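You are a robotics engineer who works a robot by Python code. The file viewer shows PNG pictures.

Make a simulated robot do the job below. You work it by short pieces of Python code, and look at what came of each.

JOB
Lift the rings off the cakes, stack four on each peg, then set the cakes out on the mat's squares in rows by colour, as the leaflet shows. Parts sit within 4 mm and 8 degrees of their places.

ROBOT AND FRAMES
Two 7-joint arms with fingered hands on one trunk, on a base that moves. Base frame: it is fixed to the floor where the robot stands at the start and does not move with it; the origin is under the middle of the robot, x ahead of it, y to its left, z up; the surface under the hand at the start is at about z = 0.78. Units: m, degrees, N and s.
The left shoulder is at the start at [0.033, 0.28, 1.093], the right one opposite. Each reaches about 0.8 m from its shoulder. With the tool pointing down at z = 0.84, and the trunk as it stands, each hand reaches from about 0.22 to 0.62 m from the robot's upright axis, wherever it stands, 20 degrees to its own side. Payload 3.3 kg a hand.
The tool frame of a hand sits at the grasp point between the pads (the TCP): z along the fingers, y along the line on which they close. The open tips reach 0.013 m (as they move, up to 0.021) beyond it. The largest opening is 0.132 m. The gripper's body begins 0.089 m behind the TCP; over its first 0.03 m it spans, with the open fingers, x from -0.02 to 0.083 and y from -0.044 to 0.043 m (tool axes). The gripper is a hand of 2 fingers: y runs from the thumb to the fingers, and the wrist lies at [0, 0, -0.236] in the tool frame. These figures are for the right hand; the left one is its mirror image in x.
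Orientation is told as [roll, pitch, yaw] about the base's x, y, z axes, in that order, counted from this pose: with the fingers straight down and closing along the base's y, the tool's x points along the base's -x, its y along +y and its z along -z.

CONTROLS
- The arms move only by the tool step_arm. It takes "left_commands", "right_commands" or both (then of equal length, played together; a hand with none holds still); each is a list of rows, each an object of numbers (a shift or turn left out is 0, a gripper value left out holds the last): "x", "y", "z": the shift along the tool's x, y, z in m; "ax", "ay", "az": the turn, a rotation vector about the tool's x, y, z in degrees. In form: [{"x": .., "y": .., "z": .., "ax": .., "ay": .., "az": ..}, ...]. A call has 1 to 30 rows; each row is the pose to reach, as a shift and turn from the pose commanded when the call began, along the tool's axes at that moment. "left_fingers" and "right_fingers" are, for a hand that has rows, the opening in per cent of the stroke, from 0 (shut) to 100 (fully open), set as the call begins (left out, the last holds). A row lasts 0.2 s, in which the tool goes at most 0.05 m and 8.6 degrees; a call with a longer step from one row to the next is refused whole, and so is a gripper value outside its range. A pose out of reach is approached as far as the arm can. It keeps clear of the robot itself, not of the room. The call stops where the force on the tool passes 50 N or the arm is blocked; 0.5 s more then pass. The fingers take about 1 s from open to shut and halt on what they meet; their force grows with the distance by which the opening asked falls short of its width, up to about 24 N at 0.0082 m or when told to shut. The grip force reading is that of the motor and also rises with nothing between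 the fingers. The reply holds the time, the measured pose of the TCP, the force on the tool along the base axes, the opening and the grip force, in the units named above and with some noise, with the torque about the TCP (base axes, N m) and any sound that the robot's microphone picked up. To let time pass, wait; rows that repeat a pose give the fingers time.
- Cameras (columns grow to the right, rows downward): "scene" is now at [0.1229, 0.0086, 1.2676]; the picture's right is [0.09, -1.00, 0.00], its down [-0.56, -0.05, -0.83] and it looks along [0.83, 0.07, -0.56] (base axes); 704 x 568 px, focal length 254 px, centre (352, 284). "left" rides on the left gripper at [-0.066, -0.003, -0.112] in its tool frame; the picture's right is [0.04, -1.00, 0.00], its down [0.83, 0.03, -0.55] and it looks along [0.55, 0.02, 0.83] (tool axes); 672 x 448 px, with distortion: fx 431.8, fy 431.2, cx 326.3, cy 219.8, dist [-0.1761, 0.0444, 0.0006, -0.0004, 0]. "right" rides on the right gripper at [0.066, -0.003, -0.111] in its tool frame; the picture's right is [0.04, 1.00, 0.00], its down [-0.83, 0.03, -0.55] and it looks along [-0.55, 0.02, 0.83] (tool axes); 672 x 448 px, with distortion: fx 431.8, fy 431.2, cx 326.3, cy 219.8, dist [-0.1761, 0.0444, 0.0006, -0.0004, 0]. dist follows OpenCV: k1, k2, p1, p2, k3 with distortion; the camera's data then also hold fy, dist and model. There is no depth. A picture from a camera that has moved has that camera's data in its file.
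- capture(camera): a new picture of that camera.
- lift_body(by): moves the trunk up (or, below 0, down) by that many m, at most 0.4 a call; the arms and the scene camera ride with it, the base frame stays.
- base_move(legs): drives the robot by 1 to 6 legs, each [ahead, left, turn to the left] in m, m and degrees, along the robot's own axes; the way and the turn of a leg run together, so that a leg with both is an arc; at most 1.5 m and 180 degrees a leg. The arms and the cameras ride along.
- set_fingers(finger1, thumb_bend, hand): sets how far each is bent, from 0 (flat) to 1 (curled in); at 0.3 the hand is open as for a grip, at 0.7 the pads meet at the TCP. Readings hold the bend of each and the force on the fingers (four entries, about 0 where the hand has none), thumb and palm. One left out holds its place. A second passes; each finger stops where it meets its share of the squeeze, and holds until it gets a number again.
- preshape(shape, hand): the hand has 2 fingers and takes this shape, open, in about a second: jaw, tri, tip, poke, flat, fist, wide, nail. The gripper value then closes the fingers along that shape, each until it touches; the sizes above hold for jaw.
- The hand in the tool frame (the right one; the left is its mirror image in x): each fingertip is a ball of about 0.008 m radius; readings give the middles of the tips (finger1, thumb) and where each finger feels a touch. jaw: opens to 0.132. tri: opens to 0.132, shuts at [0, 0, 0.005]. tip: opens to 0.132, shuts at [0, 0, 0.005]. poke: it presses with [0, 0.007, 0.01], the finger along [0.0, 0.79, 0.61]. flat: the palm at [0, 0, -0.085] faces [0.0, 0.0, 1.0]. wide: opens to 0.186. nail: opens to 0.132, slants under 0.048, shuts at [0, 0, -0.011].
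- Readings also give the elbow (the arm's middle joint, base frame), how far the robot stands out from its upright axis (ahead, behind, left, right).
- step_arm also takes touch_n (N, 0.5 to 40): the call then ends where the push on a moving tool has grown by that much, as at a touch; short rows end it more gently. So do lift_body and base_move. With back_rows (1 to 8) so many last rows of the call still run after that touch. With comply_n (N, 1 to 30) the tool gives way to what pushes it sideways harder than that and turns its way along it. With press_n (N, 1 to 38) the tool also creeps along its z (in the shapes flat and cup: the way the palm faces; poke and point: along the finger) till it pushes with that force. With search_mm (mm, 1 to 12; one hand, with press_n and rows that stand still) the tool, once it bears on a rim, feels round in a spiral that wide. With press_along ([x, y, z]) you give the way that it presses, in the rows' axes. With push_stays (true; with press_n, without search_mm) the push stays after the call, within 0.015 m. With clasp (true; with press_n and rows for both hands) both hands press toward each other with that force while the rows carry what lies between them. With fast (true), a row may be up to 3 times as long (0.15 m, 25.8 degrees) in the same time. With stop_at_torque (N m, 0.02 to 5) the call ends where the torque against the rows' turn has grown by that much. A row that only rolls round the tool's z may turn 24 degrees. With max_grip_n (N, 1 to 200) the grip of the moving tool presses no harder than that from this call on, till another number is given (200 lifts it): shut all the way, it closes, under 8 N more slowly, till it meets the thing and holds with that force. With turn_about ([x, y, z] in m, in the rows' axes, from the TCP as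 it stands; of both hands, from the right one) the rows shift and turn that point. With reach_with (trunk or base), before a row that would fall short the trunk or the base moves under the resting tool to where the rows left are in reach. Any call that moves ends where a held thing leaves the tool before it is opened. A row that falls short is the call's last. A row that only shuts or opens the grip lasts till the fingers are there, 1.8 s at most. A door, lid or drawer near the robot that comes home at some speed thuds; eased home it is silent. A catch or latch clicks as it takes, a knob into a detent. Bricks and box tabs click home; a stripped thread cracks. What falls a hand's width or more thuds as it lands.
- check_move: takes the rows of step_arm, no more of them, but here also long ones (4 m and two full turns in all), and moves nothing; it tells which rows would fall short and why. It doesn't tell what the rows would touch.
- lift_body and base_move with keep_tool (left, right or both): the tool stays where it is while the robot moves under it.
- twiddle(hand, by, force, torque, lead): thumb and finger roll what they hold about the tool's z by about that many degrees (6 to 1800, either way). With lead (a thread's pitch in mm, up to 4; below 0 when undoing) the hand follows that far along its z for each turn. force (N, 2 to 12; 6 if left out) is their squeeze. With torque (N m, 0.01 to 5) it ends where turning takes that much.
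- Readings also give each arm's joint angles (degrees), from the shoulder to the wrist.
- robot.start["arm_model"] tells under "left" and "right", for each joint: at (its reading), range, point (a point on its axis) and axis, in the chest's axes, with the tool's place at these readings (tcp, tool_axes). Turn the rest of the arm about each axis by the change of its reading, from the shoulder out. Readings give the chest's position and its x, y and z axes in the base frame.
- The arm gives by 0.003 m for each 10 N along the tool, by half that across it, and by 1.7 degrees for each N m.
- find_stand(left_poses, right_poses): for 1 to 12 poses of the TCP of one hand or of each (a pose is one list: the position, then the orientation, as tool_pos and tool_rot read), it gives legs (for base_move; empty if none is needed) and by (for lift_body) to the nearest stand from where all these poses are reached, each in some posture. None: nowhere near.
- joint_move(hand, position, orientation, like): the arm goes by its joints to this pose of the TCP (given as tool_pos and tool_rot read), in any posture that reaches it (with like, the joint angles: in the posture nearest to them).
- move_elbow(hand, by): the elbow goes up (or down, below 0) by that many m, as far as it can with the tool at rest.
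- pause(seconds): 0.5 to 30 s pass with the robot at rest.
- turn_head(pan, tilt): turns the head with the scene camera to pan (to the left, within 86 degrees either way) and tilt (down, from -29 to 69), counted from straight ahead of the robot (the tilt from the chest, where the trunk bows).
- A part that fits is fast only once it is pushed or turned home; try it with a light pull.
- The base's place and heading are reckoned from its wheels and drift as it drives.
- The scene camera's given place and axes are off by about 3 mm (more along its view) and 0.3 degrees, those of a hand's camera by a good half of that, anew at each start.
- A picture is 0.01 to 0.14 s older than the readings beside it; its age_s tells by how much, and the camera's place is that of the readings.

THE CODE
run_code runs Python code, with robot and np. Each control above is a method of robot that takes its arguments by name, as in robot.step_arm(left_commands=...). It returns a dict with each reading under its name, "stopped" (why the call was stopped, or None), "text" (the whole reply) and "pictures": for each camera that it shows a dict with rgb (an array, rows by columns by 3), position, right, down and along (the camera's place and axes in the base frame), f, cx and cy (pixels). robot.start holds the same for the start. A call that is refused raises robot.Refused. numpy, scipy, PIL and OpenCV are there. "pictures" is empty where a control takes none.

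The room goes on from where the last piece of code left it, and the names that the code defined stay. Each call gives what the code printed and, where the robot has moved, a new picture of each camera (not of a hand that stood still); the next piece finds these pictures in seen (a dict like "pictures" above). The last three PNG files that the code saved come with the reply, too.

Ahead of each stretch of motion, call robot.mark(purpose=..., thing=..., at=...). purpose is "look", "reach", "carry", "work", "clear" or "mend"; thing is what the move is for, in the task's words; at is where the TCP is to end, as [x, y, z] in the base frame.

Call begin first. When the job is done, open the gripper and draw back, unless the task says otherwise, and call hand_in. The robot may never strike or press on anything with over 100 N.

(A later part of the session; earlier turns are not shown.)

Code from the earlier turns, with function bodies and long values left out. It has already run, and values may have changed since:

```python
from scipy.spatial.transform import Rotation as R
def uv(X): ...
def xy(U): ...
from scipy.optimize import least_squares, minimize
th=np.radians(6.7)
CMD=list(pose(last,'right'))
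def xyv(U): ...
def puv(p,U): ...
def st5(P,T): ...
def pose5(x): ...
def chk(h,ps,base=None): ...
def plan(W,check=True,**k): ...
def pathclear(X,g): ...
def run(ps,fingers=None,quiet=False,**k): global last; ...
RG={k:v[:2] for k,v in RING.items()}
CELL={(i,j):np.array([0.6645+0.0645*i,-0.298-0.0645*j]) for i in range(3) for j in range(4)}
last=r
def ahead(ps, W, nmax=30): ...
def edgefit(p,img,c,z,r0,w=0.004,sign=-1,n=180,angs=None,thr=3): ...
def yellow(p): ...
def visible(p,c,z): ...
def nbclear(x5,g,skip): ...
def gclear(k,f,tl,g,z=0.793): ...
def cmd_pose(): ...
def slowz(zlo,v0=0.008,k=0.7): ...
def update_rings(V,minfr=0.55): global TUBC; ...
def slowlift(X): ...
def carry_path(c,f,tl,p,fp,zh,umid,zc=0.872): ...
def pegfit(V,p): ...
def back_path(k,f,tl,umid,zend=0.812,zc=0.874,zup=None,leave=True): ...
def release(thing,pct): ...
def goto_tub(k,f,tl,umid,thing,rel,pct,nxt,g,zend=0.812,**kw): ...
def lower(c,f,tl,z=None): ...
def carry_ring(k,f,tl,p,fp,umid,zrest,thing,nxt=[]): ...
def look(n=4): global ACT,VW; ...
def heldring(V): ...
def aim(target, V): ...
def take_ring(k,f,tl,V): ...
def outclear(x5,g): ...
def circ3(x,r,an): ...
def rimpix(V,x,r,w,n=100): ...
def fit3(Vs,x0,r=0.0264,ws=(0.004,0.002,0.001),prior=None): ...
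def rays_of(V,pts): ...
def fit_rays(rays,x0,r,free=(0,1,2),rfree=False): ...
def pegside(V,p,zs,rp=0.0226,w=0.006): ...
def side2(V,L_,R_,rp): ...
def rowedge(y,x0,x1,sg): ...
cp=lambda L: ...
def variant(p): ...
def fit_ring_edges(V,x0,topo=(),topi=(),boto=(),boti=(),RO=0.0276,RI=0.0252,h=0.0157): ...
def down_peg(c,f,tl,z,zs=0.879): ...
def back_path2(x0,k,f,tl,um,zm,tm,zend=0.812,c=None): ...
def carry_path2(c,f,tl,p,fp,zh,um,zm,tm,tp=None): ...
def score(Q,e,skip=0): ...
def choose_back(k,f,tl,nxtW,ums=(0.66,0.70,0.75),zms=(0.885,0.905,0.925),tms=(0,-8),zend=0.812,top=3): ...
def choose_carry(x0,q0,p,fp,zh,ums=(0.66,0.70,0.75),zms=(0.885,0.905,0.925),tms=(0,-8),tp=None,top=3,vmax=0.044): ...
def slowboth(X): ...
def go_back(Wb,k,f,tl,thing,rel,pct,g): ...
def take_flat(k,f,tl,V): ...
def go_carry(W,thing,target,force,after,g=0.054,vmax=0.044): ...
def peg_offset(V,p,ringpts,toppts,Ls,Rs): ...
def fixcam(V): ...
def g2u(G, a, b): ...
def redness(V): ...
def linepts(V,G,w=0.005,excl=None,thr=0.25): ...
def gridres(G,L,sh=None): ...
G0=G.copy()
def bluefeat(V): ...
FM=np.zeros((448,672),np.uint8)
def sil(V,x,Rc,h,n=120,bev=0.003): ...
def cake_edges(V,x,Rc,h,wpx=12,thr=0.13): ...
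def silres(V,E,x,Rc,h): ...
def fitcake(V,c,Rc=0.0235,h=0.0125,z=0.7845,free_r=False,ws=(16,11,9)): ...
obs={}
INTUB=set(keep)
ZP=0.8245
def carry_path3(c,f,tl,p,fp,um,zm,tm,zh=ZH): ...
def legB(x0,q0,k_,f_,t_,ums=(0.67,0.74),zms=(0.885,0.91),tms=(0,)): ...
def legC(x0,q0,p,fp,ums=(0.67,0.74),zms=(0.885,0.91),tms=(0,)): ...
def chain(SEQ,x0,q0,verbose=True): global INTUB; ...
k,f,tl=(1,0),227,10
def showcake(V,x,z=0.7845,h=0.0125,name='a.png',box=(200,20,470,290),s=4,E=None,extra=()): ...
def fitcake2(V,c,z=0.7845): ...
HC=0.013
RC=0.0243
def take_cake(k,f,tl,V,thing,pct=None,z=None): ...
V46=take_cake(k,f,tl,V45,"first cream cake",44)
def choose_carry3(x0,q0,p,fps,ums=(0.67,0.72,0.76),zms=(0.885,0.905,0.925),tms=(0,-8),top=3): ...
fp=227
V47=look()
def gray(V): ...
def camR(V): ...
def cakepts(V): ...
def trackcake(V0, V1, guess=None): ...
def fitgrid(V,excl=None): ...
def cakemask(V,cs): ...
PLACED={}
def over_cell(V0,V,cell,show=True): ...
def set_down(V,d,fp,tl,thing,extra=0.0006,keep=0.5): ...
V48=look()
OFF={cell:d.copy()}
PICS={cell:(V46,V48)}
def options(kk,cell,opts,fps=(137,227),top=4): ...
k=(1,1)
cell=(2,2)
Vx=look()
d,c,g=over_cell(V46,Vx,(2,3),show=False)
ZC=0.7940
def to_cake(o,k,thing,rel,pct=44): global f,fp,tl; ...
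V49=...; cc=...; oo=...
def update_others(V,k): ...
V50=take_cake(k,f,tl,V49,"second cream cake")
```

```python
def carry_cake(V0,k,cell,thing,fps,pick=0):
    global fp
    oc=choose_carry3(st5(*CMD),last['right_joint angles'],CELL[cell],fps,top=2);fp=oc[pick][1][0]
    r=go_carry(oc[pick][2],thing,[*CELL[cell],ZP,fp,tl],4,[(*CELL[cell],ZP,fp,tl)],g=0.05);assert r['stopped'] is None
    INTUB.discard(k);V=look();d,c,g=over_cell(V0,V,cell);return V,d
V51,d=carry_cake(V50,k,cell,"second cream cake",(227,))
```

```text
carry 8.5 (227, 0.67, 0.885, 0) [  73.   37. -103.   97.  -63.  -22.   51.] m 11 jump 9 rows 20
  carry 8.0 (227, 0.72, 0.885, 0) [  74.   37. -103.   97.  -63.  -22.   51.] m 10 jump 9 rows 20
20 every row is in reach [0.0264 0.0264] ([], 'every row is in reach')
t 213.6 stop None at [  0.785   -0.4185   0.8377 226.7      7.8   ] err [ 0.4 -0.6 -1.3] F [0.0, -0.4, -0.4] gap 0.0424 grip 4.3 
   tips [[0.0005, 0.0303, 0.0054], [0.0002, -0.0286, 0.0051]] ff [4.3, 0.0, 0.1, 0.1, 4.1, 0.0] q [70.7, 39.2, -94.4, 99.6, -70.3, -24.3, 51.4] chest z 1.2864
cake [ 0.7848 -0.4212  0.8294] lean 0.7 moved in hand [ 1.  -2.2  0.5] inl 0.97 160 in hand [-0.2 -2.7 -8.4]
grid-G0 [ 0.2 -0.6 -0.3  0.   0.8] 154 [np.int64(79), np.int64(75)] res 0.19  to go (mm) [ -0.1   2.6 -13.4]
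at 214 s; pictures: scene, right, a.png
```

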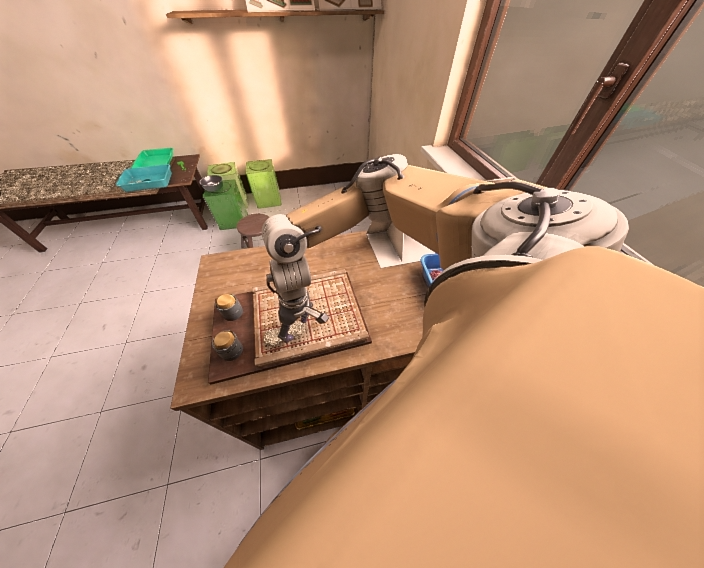

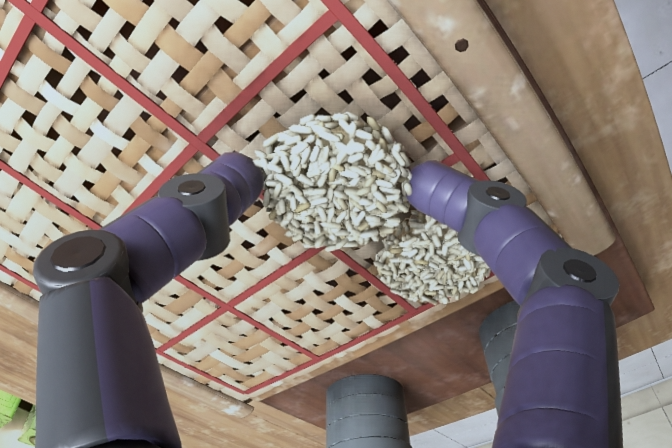

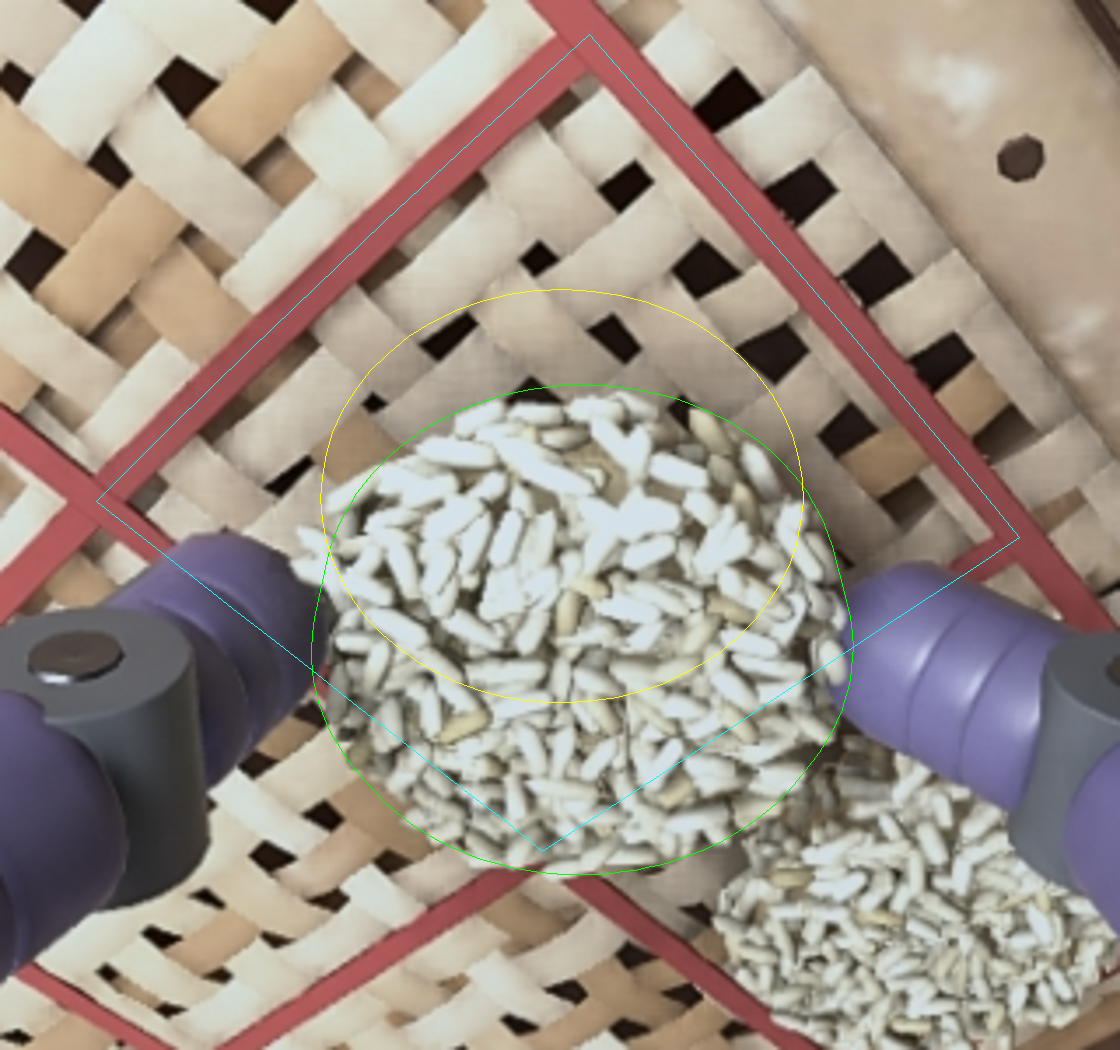

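```python
r=set_down(V51,d,fp,tl,"second cream cake",extra=-0.0008)
V52=look();d,c,g=over_cell(V50,V52,cell)
```

```text
rows 3 [ 0.7848 -0.4156  0.8257]
t 214.6 stop None at [  0.786   -0.4151   0.8242 226.7      7.8   ] err [ 1.3  0.5 -1.5] F [-0.1, -0.5, 1.8] gap 0.0424 grip 4.0 
   tips [[0.0005, 0.0303, 0.0054], [0.0002, -0.0286, 0.0051]] ff [4.4, 0.1, 0.0, 0.0, 4.5, 0.0] q [68.9, 39.2, -94.9, 98.3, -68.0, -25.4, 49.5] chest z 1.2864
cake [ 0.7858 -0.4179  0.8158] lean 0.6 moved in hand [ 0.9 -2.2  0.4] inl 0.97 160 in hand [-0.3 -2.8 -8.4]
grid-G0 [ 0.5  0.3  0.   0.  -0.9] 140 [np.int64(75), np.int64(65)] res 0.22  to go (mm) [-0.7  0.2 -1.6]
at 215 s; pictures: scene, right, a.png
```

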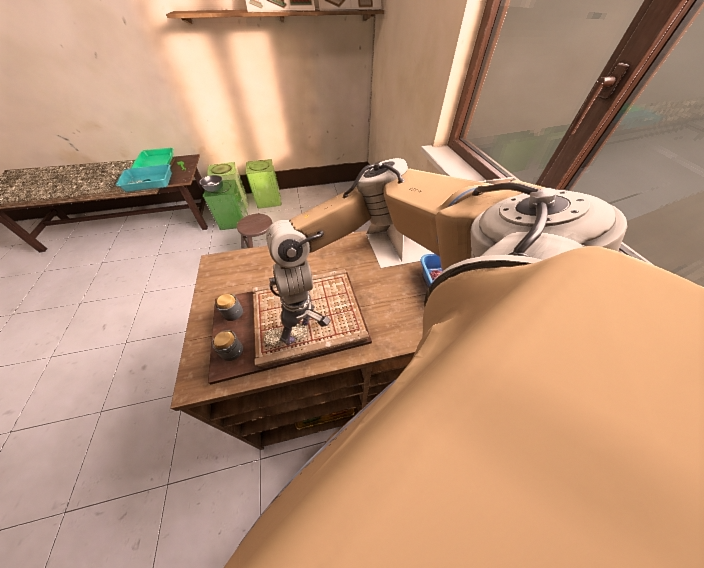

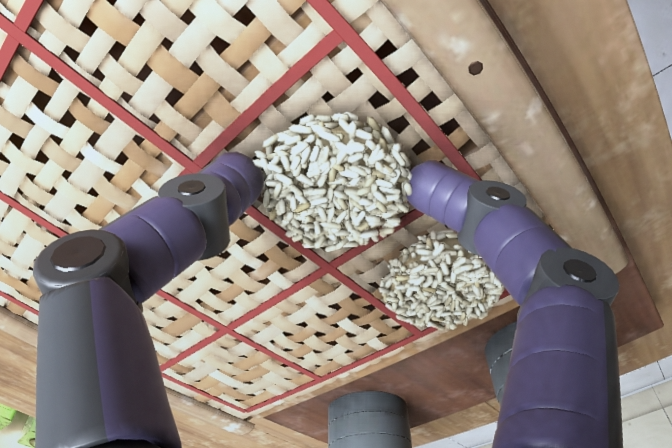

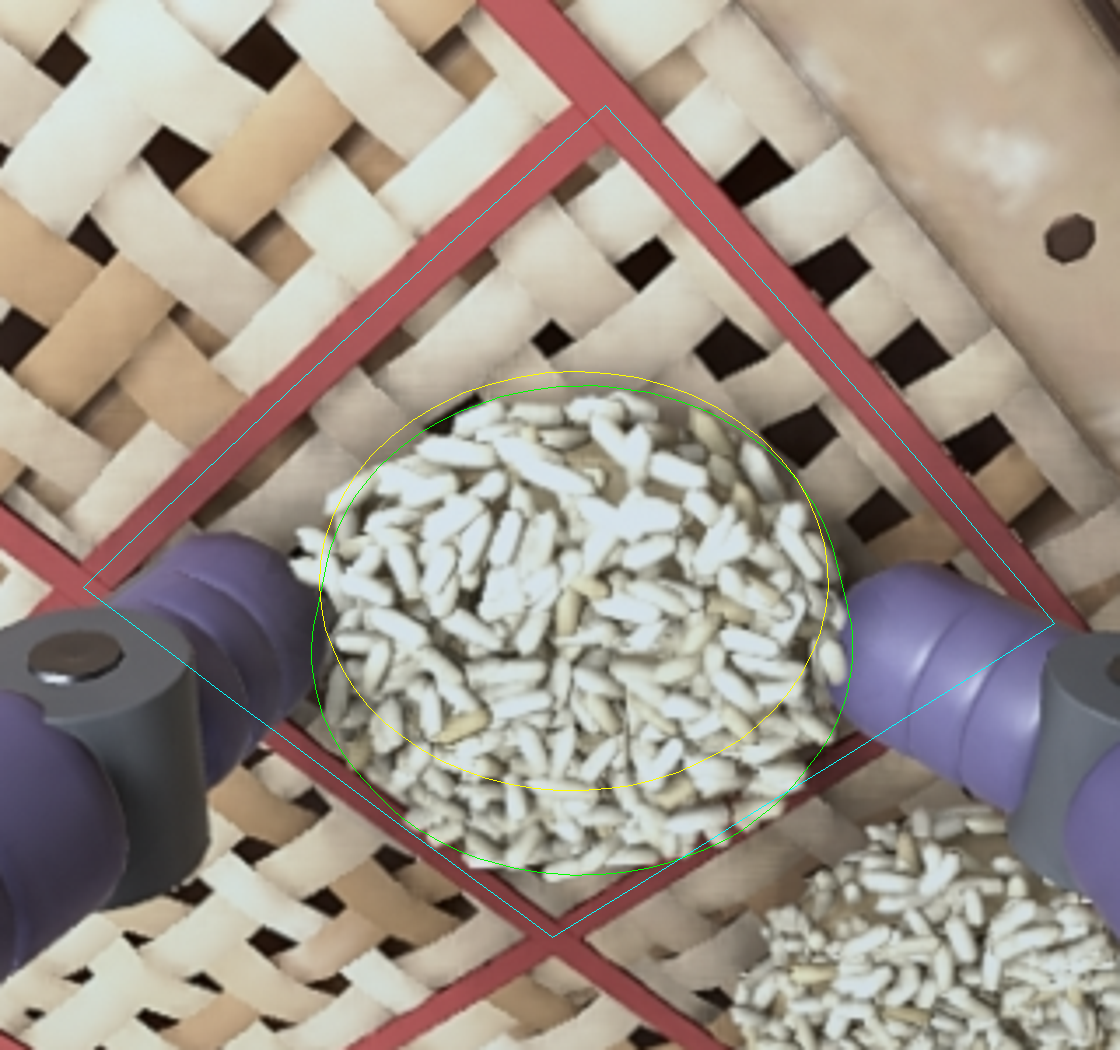

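```python
def done(cell,d,V0,V1): PLACED[cell]=np.r_[CELL[cell],G0[4]];OFF[cell]=d.copy();PICS[cell]=(V0,V1)
done(cell,d,V50,V52)
def to_cake(o,k,thing,rel,pct=44):
    global f,tl,fp
    f,tl,fp=o[1:4];Wb=o[5][2];C0=list(CMD);x0=st5(*CMD);up=pose5(x0+[0,0,0.0025,0,0])
    if rel: CMD[:]=list(up)
    try: X,ps,bad,t=plan(Wb,slow=slowboth)
    finally: CMD[:]=C0
    bad,t=chk('right',ps);ah=ahead(ps,[(*RG[k],ZC,f,tl)]);pc=pathclear(X,0.057);print(len(ps),t,pc,ah);assert not bad and not ah[0] and pc[1]>0.002
    if rel:
        robot.mark(purpose="clear",thing=rel,at=list(up[0]));run([up],fingers=pct)
    robot.mark(purpose="reach",thing=thing,at=list(pose5([*RG[k],ZC,f,tl])[0]))
    r=run(ps);assert r['stopped'] is None
    V=look();oo_=fitcake(V,RG[k],RC,HC,free_r=True);print(V['act'],oo_[:3],'was',RG[k].round(4));showcake(V,oo_[0],h=HC,E=oo_[3],s=3);update_others(V,k)
    return V,oo_[0][:2]
k=(0,2);cell=(2,1)
oo=options(k,cell,[(140,10),(140,16),(138,20),(136,24),(205,10),(210,16)],top=6)
```

```text
6.3 (136, 24, 227, [4.3, 8.0, 4.2]) b 10 (0.72, 0.885, 0) [  53.   89. -137.   68.   -4.   -3.   84.] c 14 (0.67, 0.885, 0) [ 52.  61. -91. 119. -41. -47.  29.] sum 754
4.8 (138, 20, 227, [4.7, 9.0, 3.7]) b 8 (0.72, 0.885, 0) [  53.   88. -139.   64.   -2.    5.   83.] c 16 (0.67, 0.885, 0) [ 53.  59. -88. 117. -51. -43.  35.] sum 782
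3.4 (140, 16, 227, [5.2, 9.8, 3.5]) b 7 (0.72, 0.885, 0) [  50.   87. -138.   58.    0.   13.   84.] c 18 (0.67, 0.885, 0) [ 55.  56. -86. 114. -59. -39.  40.] sum 822
1.8 (140, 10, 227, [3.6, 8.3, 5.1]) b 8 (0.72, 0.885, 0) [  40.   83. -133.   48.    4.   27.   89.] c 10 (0.67, 0.885, 0) [ 61.  52. -88. 109. -66. -31.  43.] sum 899
-8.2 (140, 10, 137, [3.6, 8.3, 5.1]) b 8 (0.72, 0.885, 0) [  40.   83. -133.   48.    4.   27.   89.] c 0 (0.72, 0.885, 0) [  80.   35. -114.   99.  -70.  -18.  150.] sum 1056
-9.4 (138, 20, 137, [4.7, 9.0, 3.7]) b 8 (0.72, 0.885, 0) [  53.   88. -139.   64.   -2.    5.   83.] c -2 (0.67, 0.885, 0) [  84.   21. -126.   97.  -72.  -17.  163.] sum 990
at 215 s; pictures: none, as the robot has not moved
```

```python
V53,cc=to_cake(oo[2],k,"third cream cake","second cream cake")
```

```text
21 every row is in reach [0.0088 0.0135] ([], 'every row is in reach')
t 215.2 stop None at [  0.7852  -0.4166   0.8263 226.7136   7.8   ] err [ 0.4 -1.  -1.9] F [0.1, -0.5, -0.9] gap 0.0467 grip 0.0 
   tips [[0.0002, 0.0339, 0.0053], [-0.0011, -0.0314, 0.0052]] ff [0.1, 0.0, 0.1, 0.0, 0.0, 0.0] q [69.2, 39.3, -94.8, 98.6, -68.5, -25.1, 49.8] chest z 1.2863
t 220.0 stop None at [  0.6779   0.1904   0.8116 139.9168  16.1004] err [-0.2 -0.4 -0.4] F [0.0, 0.9, 0.3] gap 0.0579 grip 0.1 
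   tips [[0.0003, 0.0371, 0.0054], [0.0001, -0.0383, 0.0051]] ff [0.0, 0.1, 0.0, 0.0, 0.0, 0.0] q [66.2, 93.1, -142.3, 63.5, -10.1, 11.4, 73.4] chest z 1.287
[  0.6779   0.1904   0.8116 140.0606  16.0641] (array([0.6784, 0.1908, 0.0238]), 160, np.float64(0.0007118522933820901)) was [0.6781 0.1908]
   (0, 1) [-0.1  2.1] 109;   (1, 3) [0.8 1.3] 114;
at 220 s; pictures: scene, right, a.png
```

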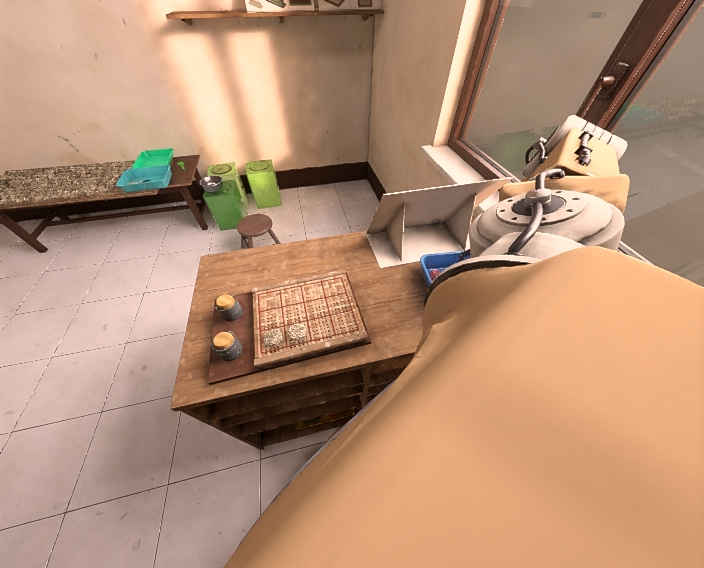

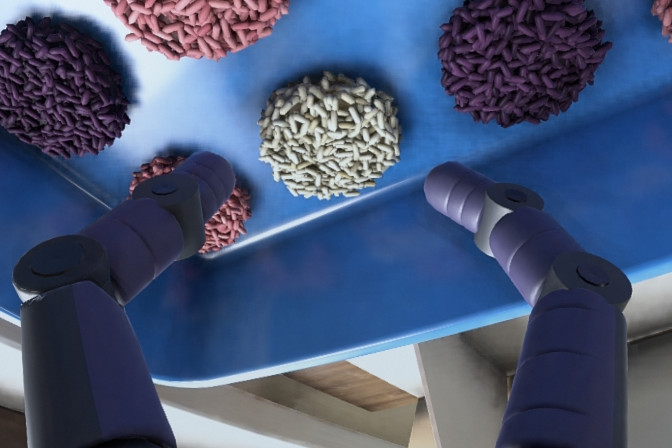

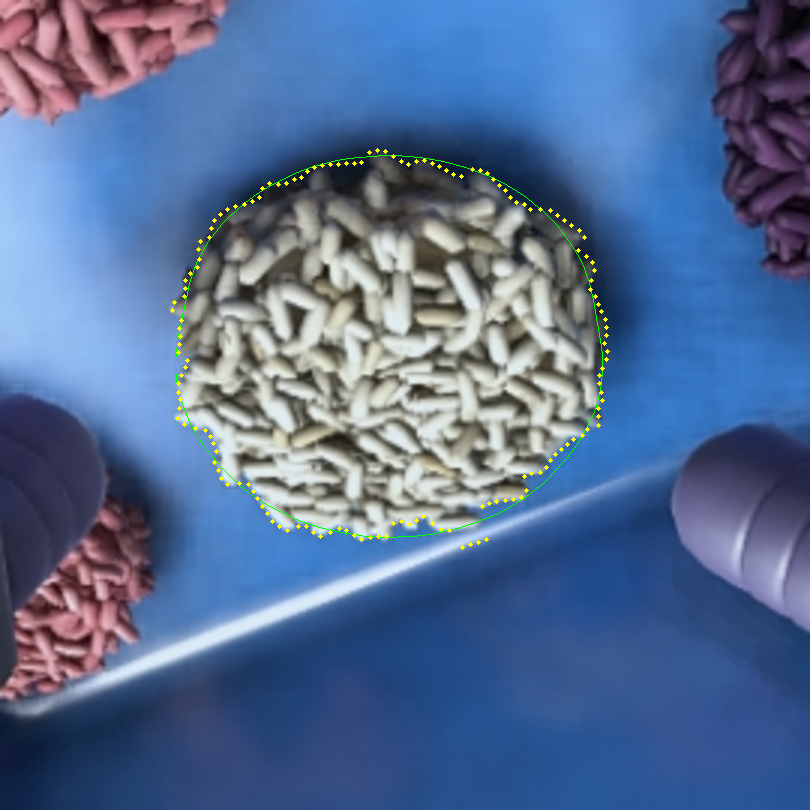

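```python
def to_cake(o,k,thing,rel,pct=44):
    global f,tl,fp
    f,tl,fp=o[1:4];Wb=o[5][2];C0=list(CMD)
    X,ps,bad,t=plan(Wb,slow=slowboth);ah=ahead(ps,[(*RG[k],ZC,f,tl)]);pc=pathclear(X,0.057);print(len(ps),t,pc,ah);assert not bad and not ah[0] and pc[1]>0.002
    if rel:
        # the fingers open at rest, then the first row of the lift frees the tips from the mat
        robot.mark(purpose="clear",thing=rel,at=list(ps[0][0]));run([tuple(CMD),ps[0]],fingers=pct);ps=ps[1:]
    robot.mark(purpose="reach",thing=thing,at=list(pose5([*RG[k],ZC,f,tl])[0]))
    r=run(ps);assert r['stopped'] is None
    V=look();oo_=fitcake(V,RG[k],RC,HC,free_r=True);print(V['act'],oo_[:3],'was',RG[k].round(4));showcake(V,oo_[0],h=HC,E=oo_[3],s=3);update_others(V,k)
    return V,oo_[0][:2]
RG[k]=cc
V54=take_cake(k,f,tl,V53,"third cream cake")
```

```text
t 221.1 stop None at [  0.6784   0.1915   0.7937 139.9445  16.1002] err [-0.1  0.5 -0.5] F [0.3, 0.3, 1.3] gap 0.0579 grip 0.0 
   tips [[0.0003, 0.0371, 0.0054], [0.0001, -0.0383, 0.0051]] ff [0.9, 0.0, 0.0, 0.1, 0.0, 0.0] q [48.4, 87.4, -135.7, 59.5, -0.4, 12.6, 82.7] chest z 1.2865
(array([0.6773, 0.191 , 0.0244]), 154, np.float64(0.0007128163922057058)) fwd 0.5 left 1.1 ball over floor 9.2
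at 221 s; pictures: scene, right, a.png
```

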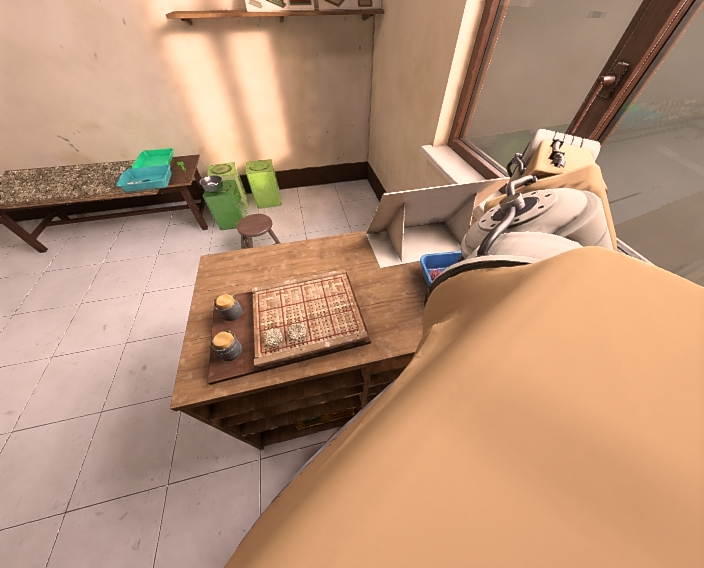

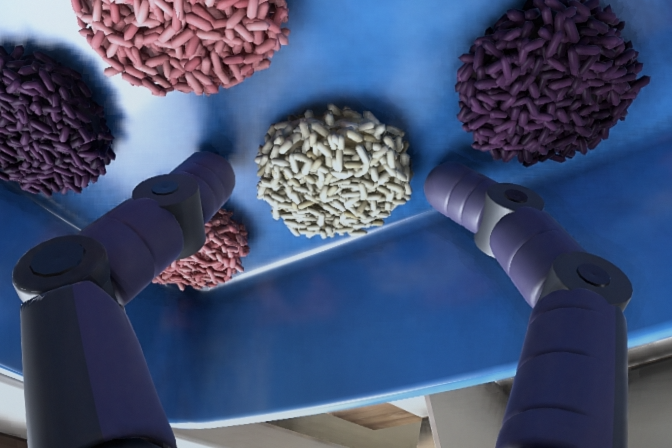

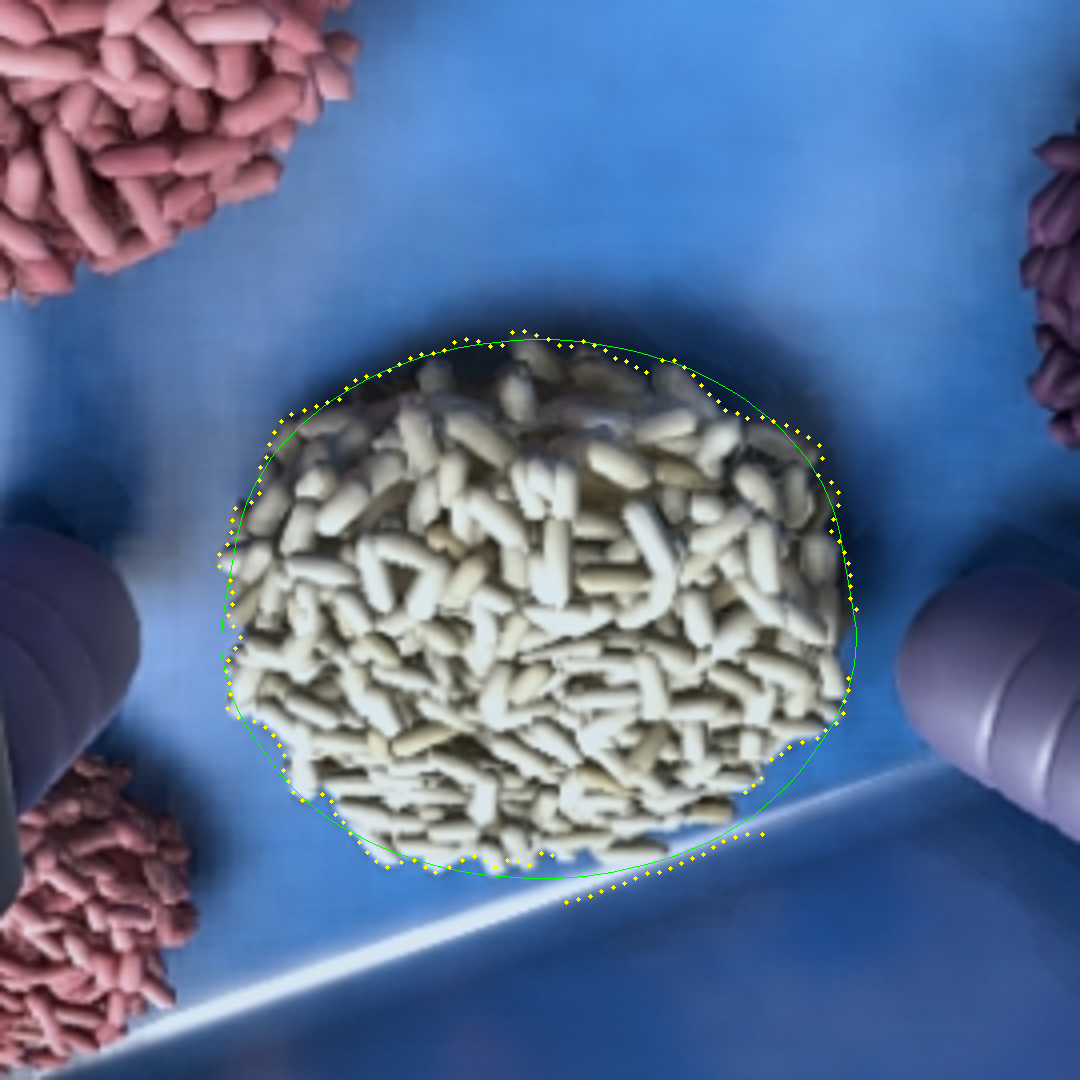

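```python
def refit(V,k,z):
    o=fitcake(V,V['cake'][:2],RC,HC,z=z,free_r=True);V['cake']=np.r_[o[0][:2],z];V['R']=o[0][2];print(V['cake'],V['R'])
refit(V54,k,0.7852)
V55,d=carry_cake(V54,k,cell,"third cream cake",(227,))
```

```text
[0.6778 0.1907 0.7852] 0.0242539455540165
  carry 15.5 (227, 0.67, 0.885, 0) [ 55.  56. -86. 114. -60. -39.  40.] m 18 jump 11 rows 19
  carry 13.6 (227, 0.72, 0.885, 0) [ 55.  56. -86. 114. -60. -39.  40.] m 15 jump 12 rows 19
19 every row is in reach [0.0079 0.0126] ([], 'every row is in reach')
t 226.2 stop None at [  0.7844  -0.3521   0.8384 226.8548  15.9002] err [ 1.7 -0.3 -0.6] F [-0.2, -0.3, -0.7] gap 0.0443 grip 3.8 
   tips [[0.0003, 0.0311, 0.0049], [0.0002, -0.0281, 0.0039]] ff [3.7, 0.0, 0.1, 0.1, 3.7, 0.1] q [56.1, 57.0, -84.0, 117.4, -64.1, -38.5, 43.7] chest z 1.2853
cake [ 0.7861 -0.3533  0.8304] lean 0.5 moved in hand [ 0.8 -0.5  0.5] inl 0.97 160 in hand [ 1.7 -1.2 -8. ]
grid-G0 [ 0.4 -1.  -0.9  0.   1.3] 211 [np.int64(108), np.int64(103)] res 0.13  to go (mm) [ -2.9   0.5 -13.9]
at 226 s; pictures: scene, right, a.png
```

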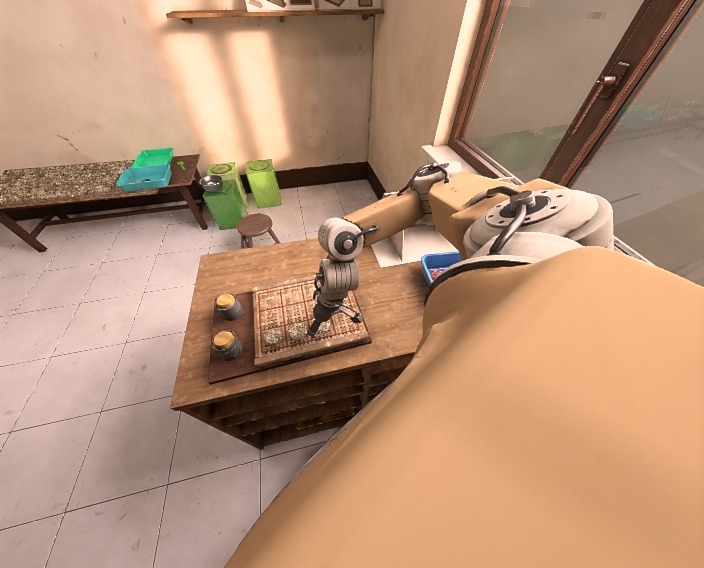

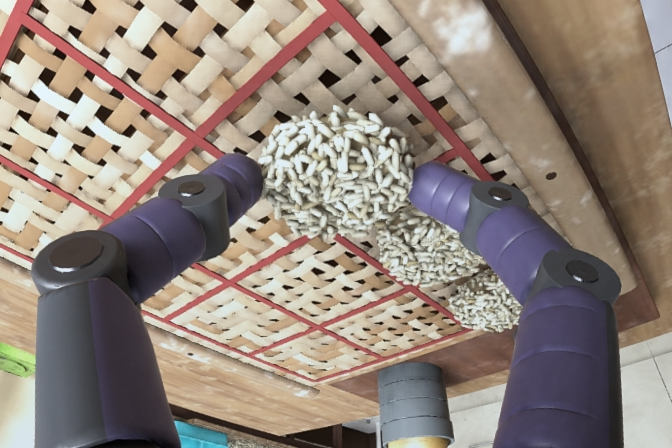

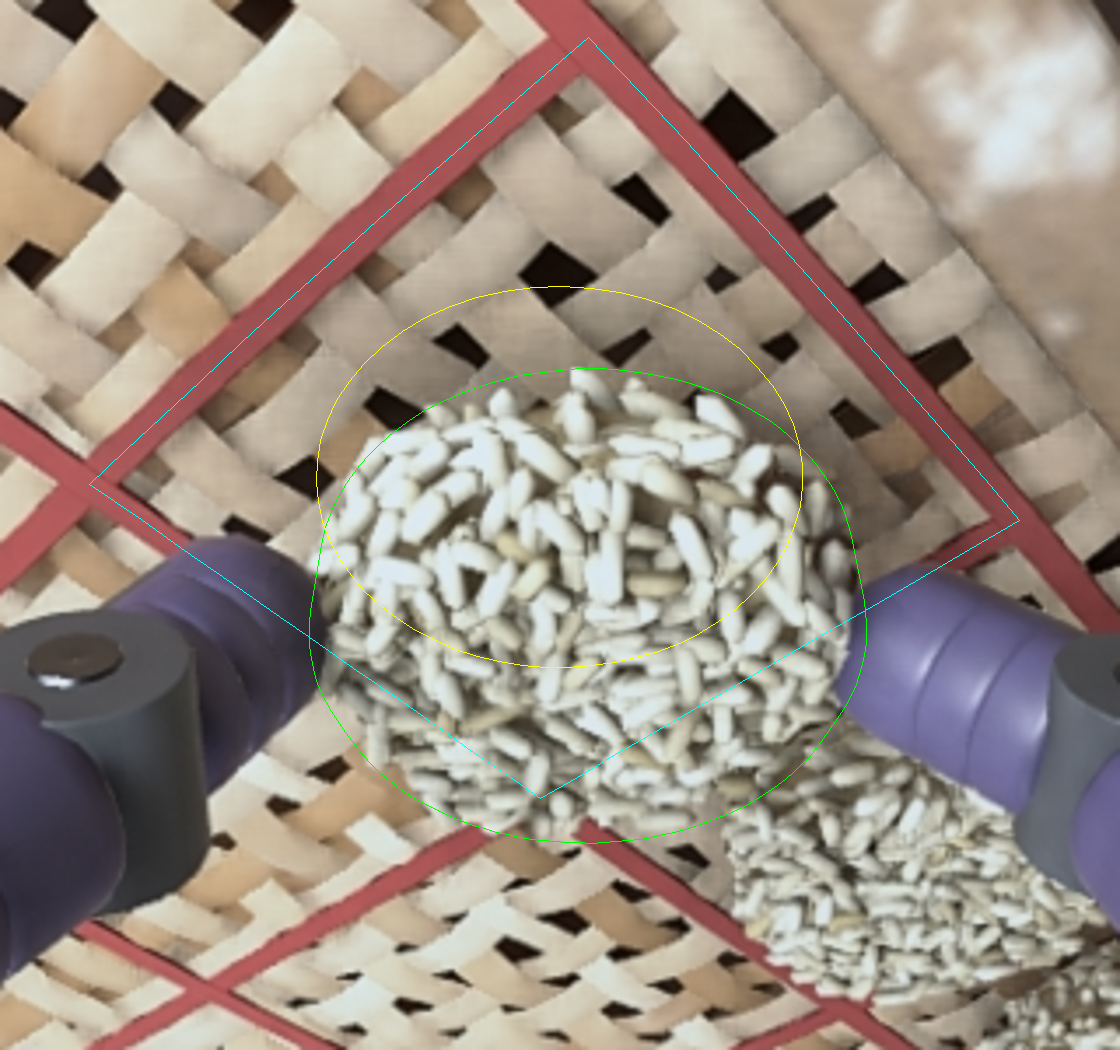

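```python
print([(k_,v) for k_,v in last.items() if 'elbow' in k_]);print(uv(np.array([v for k_,v in last.items() if 'elbow' in k_ and 'right' in k_][0])))
r=set_down(V55,d,fp,tl,"third cream cake",extra=-0.0012)
V56=look();d,c,g=over_cell(V54,V56,cell)
```

```text
[('left_elbow', [1.3701, -0.5346, 1.534]), ('right_elbow', [0.7855, -0.0072, 1.1846])]
[ 0.7793 -0.0988  1.1846]
rows 3 [ 0.7806 -0.3515  0.826 ]
t 227.0 stop None at [  0.783   -0.3512   0.8255 226.8827  16.0004] err [ 2.3  0.3 -0.5] F [-0.4, 0.0, 0.1] gap 0.0443 grip 4.3 
   tips [[0.0003, 0.0311, 0.0049], [0.0002, -0.0281, 0.0039]] ff [3.9, 0.1, 0.0, 0.0, 4.0, 0.1] q [54.2, 56.8, -84.3, 114.9, -60.3, -38.9, 39.8] chest z 1.2854
cake [ 0.7847 -0.3524  0.8175] lean 0.4 moved in hand [ 0.8 -0.5  0.5] inl 0.98 160 in hand [ 1.7 -1.2 -8. ]
grid-G0 [ 0.5 -0.3  1.8  0.  -0.2] 201 [np.int64(104), np.int64(97)] res 0.29  to go (mm) [-1.5  0.3 -2.6]
at 227 s; pictures: scene, right, a.png
```

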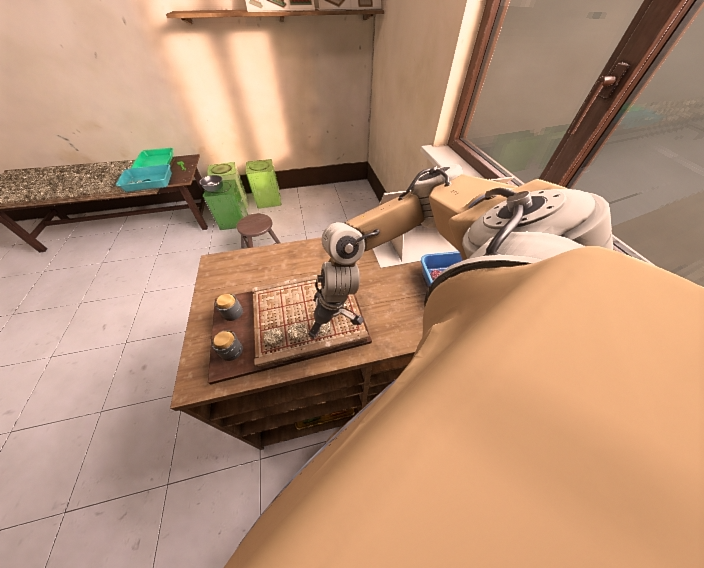

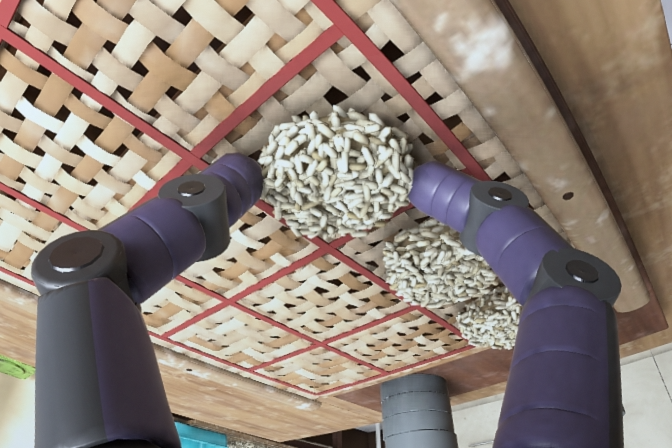

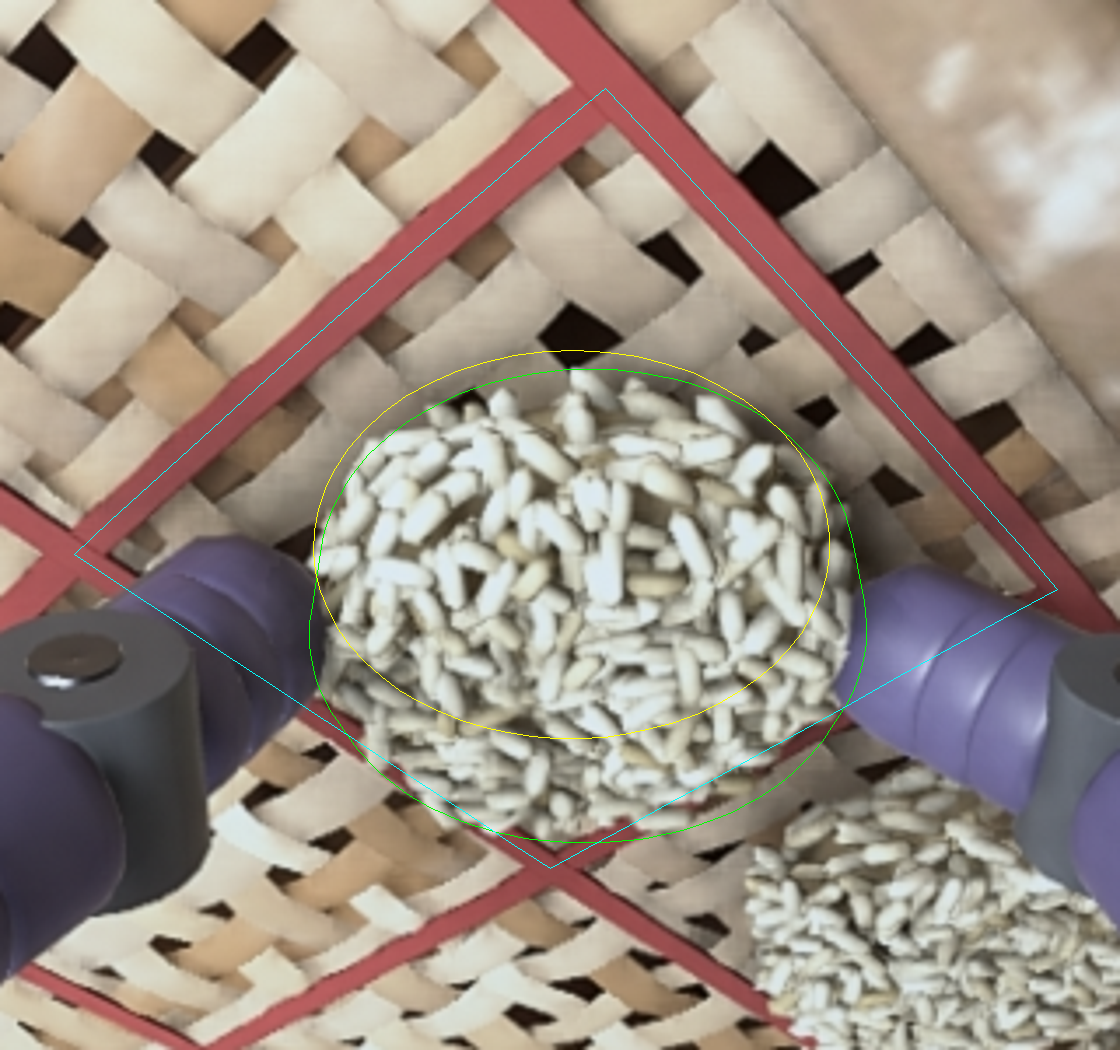

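```python
def movecam(V,y):
    q=dict(V);Rm=R.from_rotvec(y[3:]).as_matrix();tcp=xy(V['act'][:3]);q['position']=tcp+Rm@(V['position']-tcp)+xy(y[:3])
    for a in ('right','down','along'): q[a]=Rm@V[a]
    return q
def oncam(V,excl=None):
    # the camera placed by the mat's grid itself
    y=np.zeros(6)
    for w in (0.008,0.005):
        L=linepts(movecam(V,y),G0,w,excl);dc=(xyv(L[:,3:6])@camR(movecam(V,y)))
        def res(y):
            q=movecam(V,y);D=dc@camR(q).T;L2=L.copy();L2[:,:3]=uv(q['position']);L2[:,3:6]=np.c_[D[:,0]*np.cos(th)+D[:,1]*np.sin(th),-D[:,0]*np.sin(th)+D[:,1]*np.cos(th),D[:,2]]
            wt=0.14/np.abs((G0[4]-L2[:,2])/L2[:,5]);return np.r_[gridres(G0,L2)*wt/0.0002,y[:3]/0.002,y[3:]/0.005]
        s=least_squares(res,y,loss='soft_l1',x_scale=[1e-3]*3+[3e-3]*3);y=s.x
    return movecam(V,y),y,L,np.abs(s.fun[:-6]).mean()*0.2
def over_cell(V0,V,cell,show=True):
    c=trackcake(V0,V)[0];Vc,y,L,e=oncam(V,cakemask(V,[c]+list(PLACED.values())));c,n,x,fr,N=trackcake(V0,Vc);V['onmat']=Vc;V['cakeat']=c
    tgt=g2u(G0,cell[0]-1,1.5-cell[1]);d=tgt-c;ray_=c+[0,0,0.008]-uv(Vc['position']);dc=d-ray_*d[2]/ray_[2]
    print('cake',c.round(4),'lean %.1f'%np.degrees(np.arccos(n[2])),'moved in hand',(x[:3]*1000).round(1),'inl',round(fr,2),N,'in hand',((c-y[:3]-V['act'][:3])*1000).round(1))
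    print('cam fix',(y*1000).round(1),[int((L[:,6]==a).sum()) for a in (0,1)],'res %.2f'%e,' TO GO (mm)',(d*1000).round(1),'if it rests',(dc[:2]*1000).round(1))
    if show:
        sq=g2u(G0,cell[0]-1+np.array([-.5,.5,.5,-.5,-.5]),1.5-cell[1]+np.array([-.5,-.5,.5,.5,-.5]));sq=np.concatenate([np.linspace(a,b,12) for a,b in zip(sq[:-1],sq[1:])])
        an=np.linspace(0,2*np.pi,60);showcake(Vc,np.r_[c[:2],V0['R']],c[2],HC,box=(170,0,490,300),s=3,extra=[(sq,(0,255,255)),(tgt+0.024*np.c_[np.cos(an),np.sin(an),0*an],(255,255,0))])
    return d,c,y
for a,b,ce in ((V46,V47,(2,3)),(V46,V48,(2,3)),(V50,V51,(2,2)),(V50,V52,(2,2)),(V54,V55,(2,1)),(V54,V56,(2,1))):
    sv=PLACED;PLACED={k_:v for k_,v in sv.items() if k_[1]>ce[1]};d,c,y=over_cell(a,b,ce);PLACED=sv
```

```text
cake [ 0.7888 -0.4833  0.8304] lean 0.4 moved in hand [ 1.6 -1.6  0.2] inl 1.0 160 in hand [ 0.6  0.6 -9.1]
cam fix [-0.3 -0.2 -0.4 -6.1 -0.6  0.3] [46, 52] res 0.07  TO GO (mm) [ -2.3  -0.8 -15.2] if it rests [5.4 8.5]
cake [ 0.7863 -0.484   0.8155] lean 0.3 moved in hand [ 1.7 -1.5  0.6] inl 1.0 160 in hand [ 0.7  0.7 -8.6]
cam fix [ 0.3 -1.1  0.1 -3.9  0.6  0.8] [44, 43] res 0.10  TO GO (mm) [ 0.3 -0.1 -0.3] if it rests [0.4 0.1]
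cake [ 0.7844 -0.4204  0.8285] lean 0.8 moved in hand [ 1.  -2.2  0.5] inl 0.97 160 in hand [-0.2 -2.7 -8.3]
cam fix [-0.4  0.8 -0.9 -3.6 -1.7  1.9] [79, 75] res 0.08  TO GO (mm) [  0.2   2.4 -13.3] if it rests [ 6.5 10.4]
cake [ 0.7849 -0.4181  0.8163] lean 0.8 moved in hand [ 0.9 -2.2  0.4] inl 0.97 160 in hand [-0.3 -2.8 -8.4]
cam fix [-0.9 -0.2  0.4 -5.2 -0.8  2.3] [75, 65] res 0.06  TO GO (mm) [-0.2  0.1 -1.1] if it rests [0.3 0.8]
cake [ 0.7857 -0.3523  0.8292] lean 0.5 moved in hand [ 0.8 -0.5  0.5] inl 0.97 160 in hand [ 1.7 -1.2 -8. ]
cam fix [-0.3  1.  -1.2  0.8  0.2  0.2] [109, 103] res 0.07  TO GO (mm) [ -3.    0.5 -14. ] if it rests [ 5.7 11.2]
cake [ 0.7834 -0.3523  0.817 ] lean 0.2 moved in hand [ 0.8 -0.5  0.5] inl 0.98 160 in hand [ 1.7 -1.2 -8. ]
cam fix [-1.3  0.1 -0.5 -4.3 -0.5  0.9] [104, 97] res 0.09  TO GO (mm) [-0.7  0.5 -1.9] if it rests [0.5 1.9]
at 227 s; pictures: a.png
```

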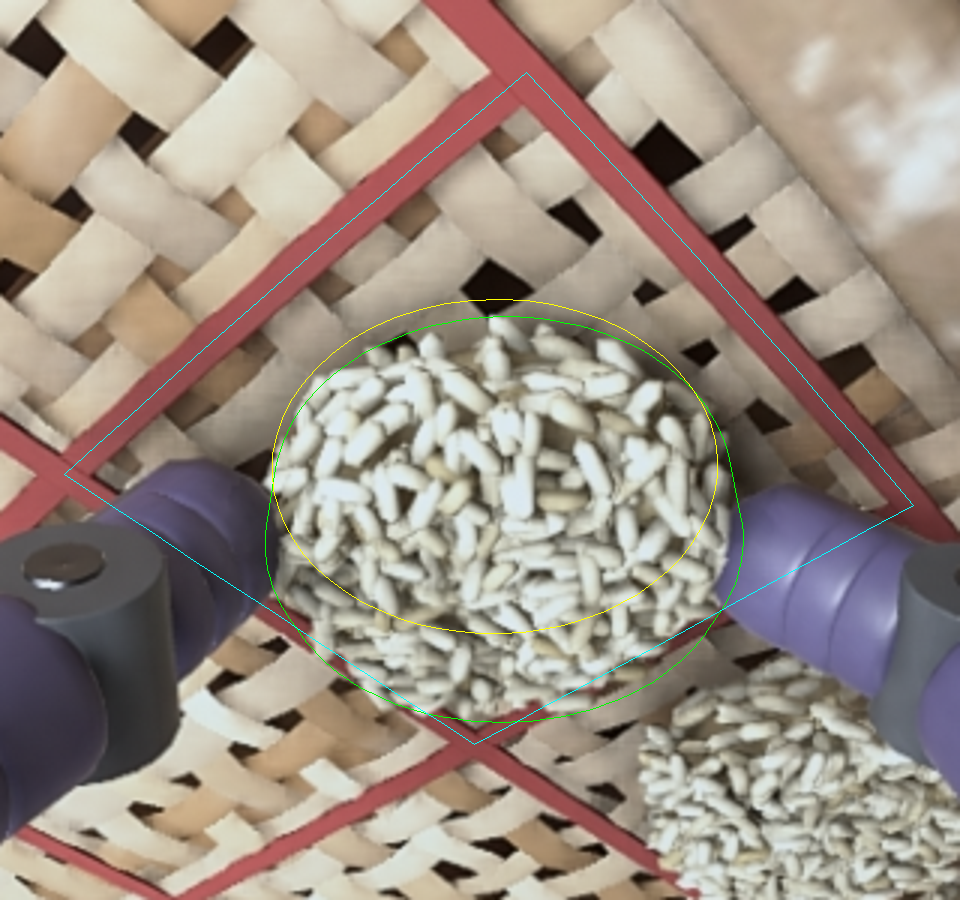

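```python
done(cell,d,V54,V56)
k=(2,3);cell=(2,0)
print(RG[k],[(f_,t_,[float(a) for a in gclear(k,f_,t_,0.057)]) for f_ in (217,219,221) for t_ in (-18,-22,-27)])
oo=options(k,cell,[(219,-27),(219,-22),(219,-19)],fps=(130,140,220,230),top=8)
```

```text
[0.817  0.2432] [(217, -18, [-2.4, 2.0, 9.2]), (217, -22, [-1.5, 2.7, 8.5]), (217, -27, [-0.4, 3.7, 7.7]), (219, -18, [-1.5, 3.0, 10.5]), (219, -22, [-0.5, 3.8, 9.7]), (219, -27, [0.6, 4.8, 8.7]), (221, -18, [-2.8, 1.6, 9.0]), (221, -22, [-1.9, 2.4, 8.3]), (221, -27, [-0.7, 3.4, 7.4])]
-2.2 (219, -19, 130, [-1.2, 3.2, 10.3]) b 17 (0.72, 0.885, 0) [  23.   83. -122.   48.  -12.   36.   -1.] c 5 (0.72, 0.885, 0) [ 48.  68. -74.  98. -59.  -1. 114.] sum 936
-3.4 (219, -19, 140, [-1.2, 3.2, 10.3]) b 17 (0.72, 0.885, 0) [  23.   83. -122.   48.  -12.   36.   -1.] c 3 (0.72, 0.885, 0) [ 51.  65. -76.  94. -64.   2. 104.] sum 926
-7.7 (219, -22, 130, [-0.5, 3.8, 9.7]) b 17 (0.72, 0.885, 0) [  22.   80. -116.   45.  -22.   36.   -7.] c -1 (0.72, 0.885, 0) [ 52.  69. -82.  96. -55.   5. 113.] sum 934
-8.0 (219, -22, 140, [-0.5, 3.8, 9.7]) b 17 (0.72, 0.885, 0) [  22.   80. -116.   45.  -22.   36.   -7.] c -2 (0.72, 0.885, 0) [ 58.  66. -87.  92. -58.   8. 103.] sum 924
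-9.2 (219, -27, 230, [0.6, 4.8, 8.7]) b 15 (0.76, 0.885, 0) [  21.   74. -109.   34.  -38.   38.  -17.] c -3 (0.67, 0.885, 0) [  83.   28. -130.   70.  -70.   23.   32.] sum 927
-9.4 (219, -27, 220, [0.6, 4.8, 8.7]) b 15 (0.76, 0.885, 0) [  21.   74. -109.   34.  -38.   38.  -17.] c -3 (0.67, 0.885, 0) [  83.   31. -129.   68.  -69.   26.   38.] sum 930
-10.7 (219, -22, 220, [-0.5, 3.8, 9.7]) b 17 (0.72, 0.885, 0) [  22.   80. -116.   45.  -22.   36.   -7.] c -4 (0.67, 0.885, 0) [  83.   37. -124.   78.  -68.   17.   42.] sum 956
-13.0 (219, -22, 230, [-0.5, 3.8, 9.7]) b 17 (0.72, 0.885, 0) [  22.   80. -116.   45.  -22.   36.   -7.] c -6 (0.67, 0.885, 0) [  84.   35. -126.   79.  -68.   15.   36.] sum 956
at 227 s; pictures: none, as the robot has not moved
```

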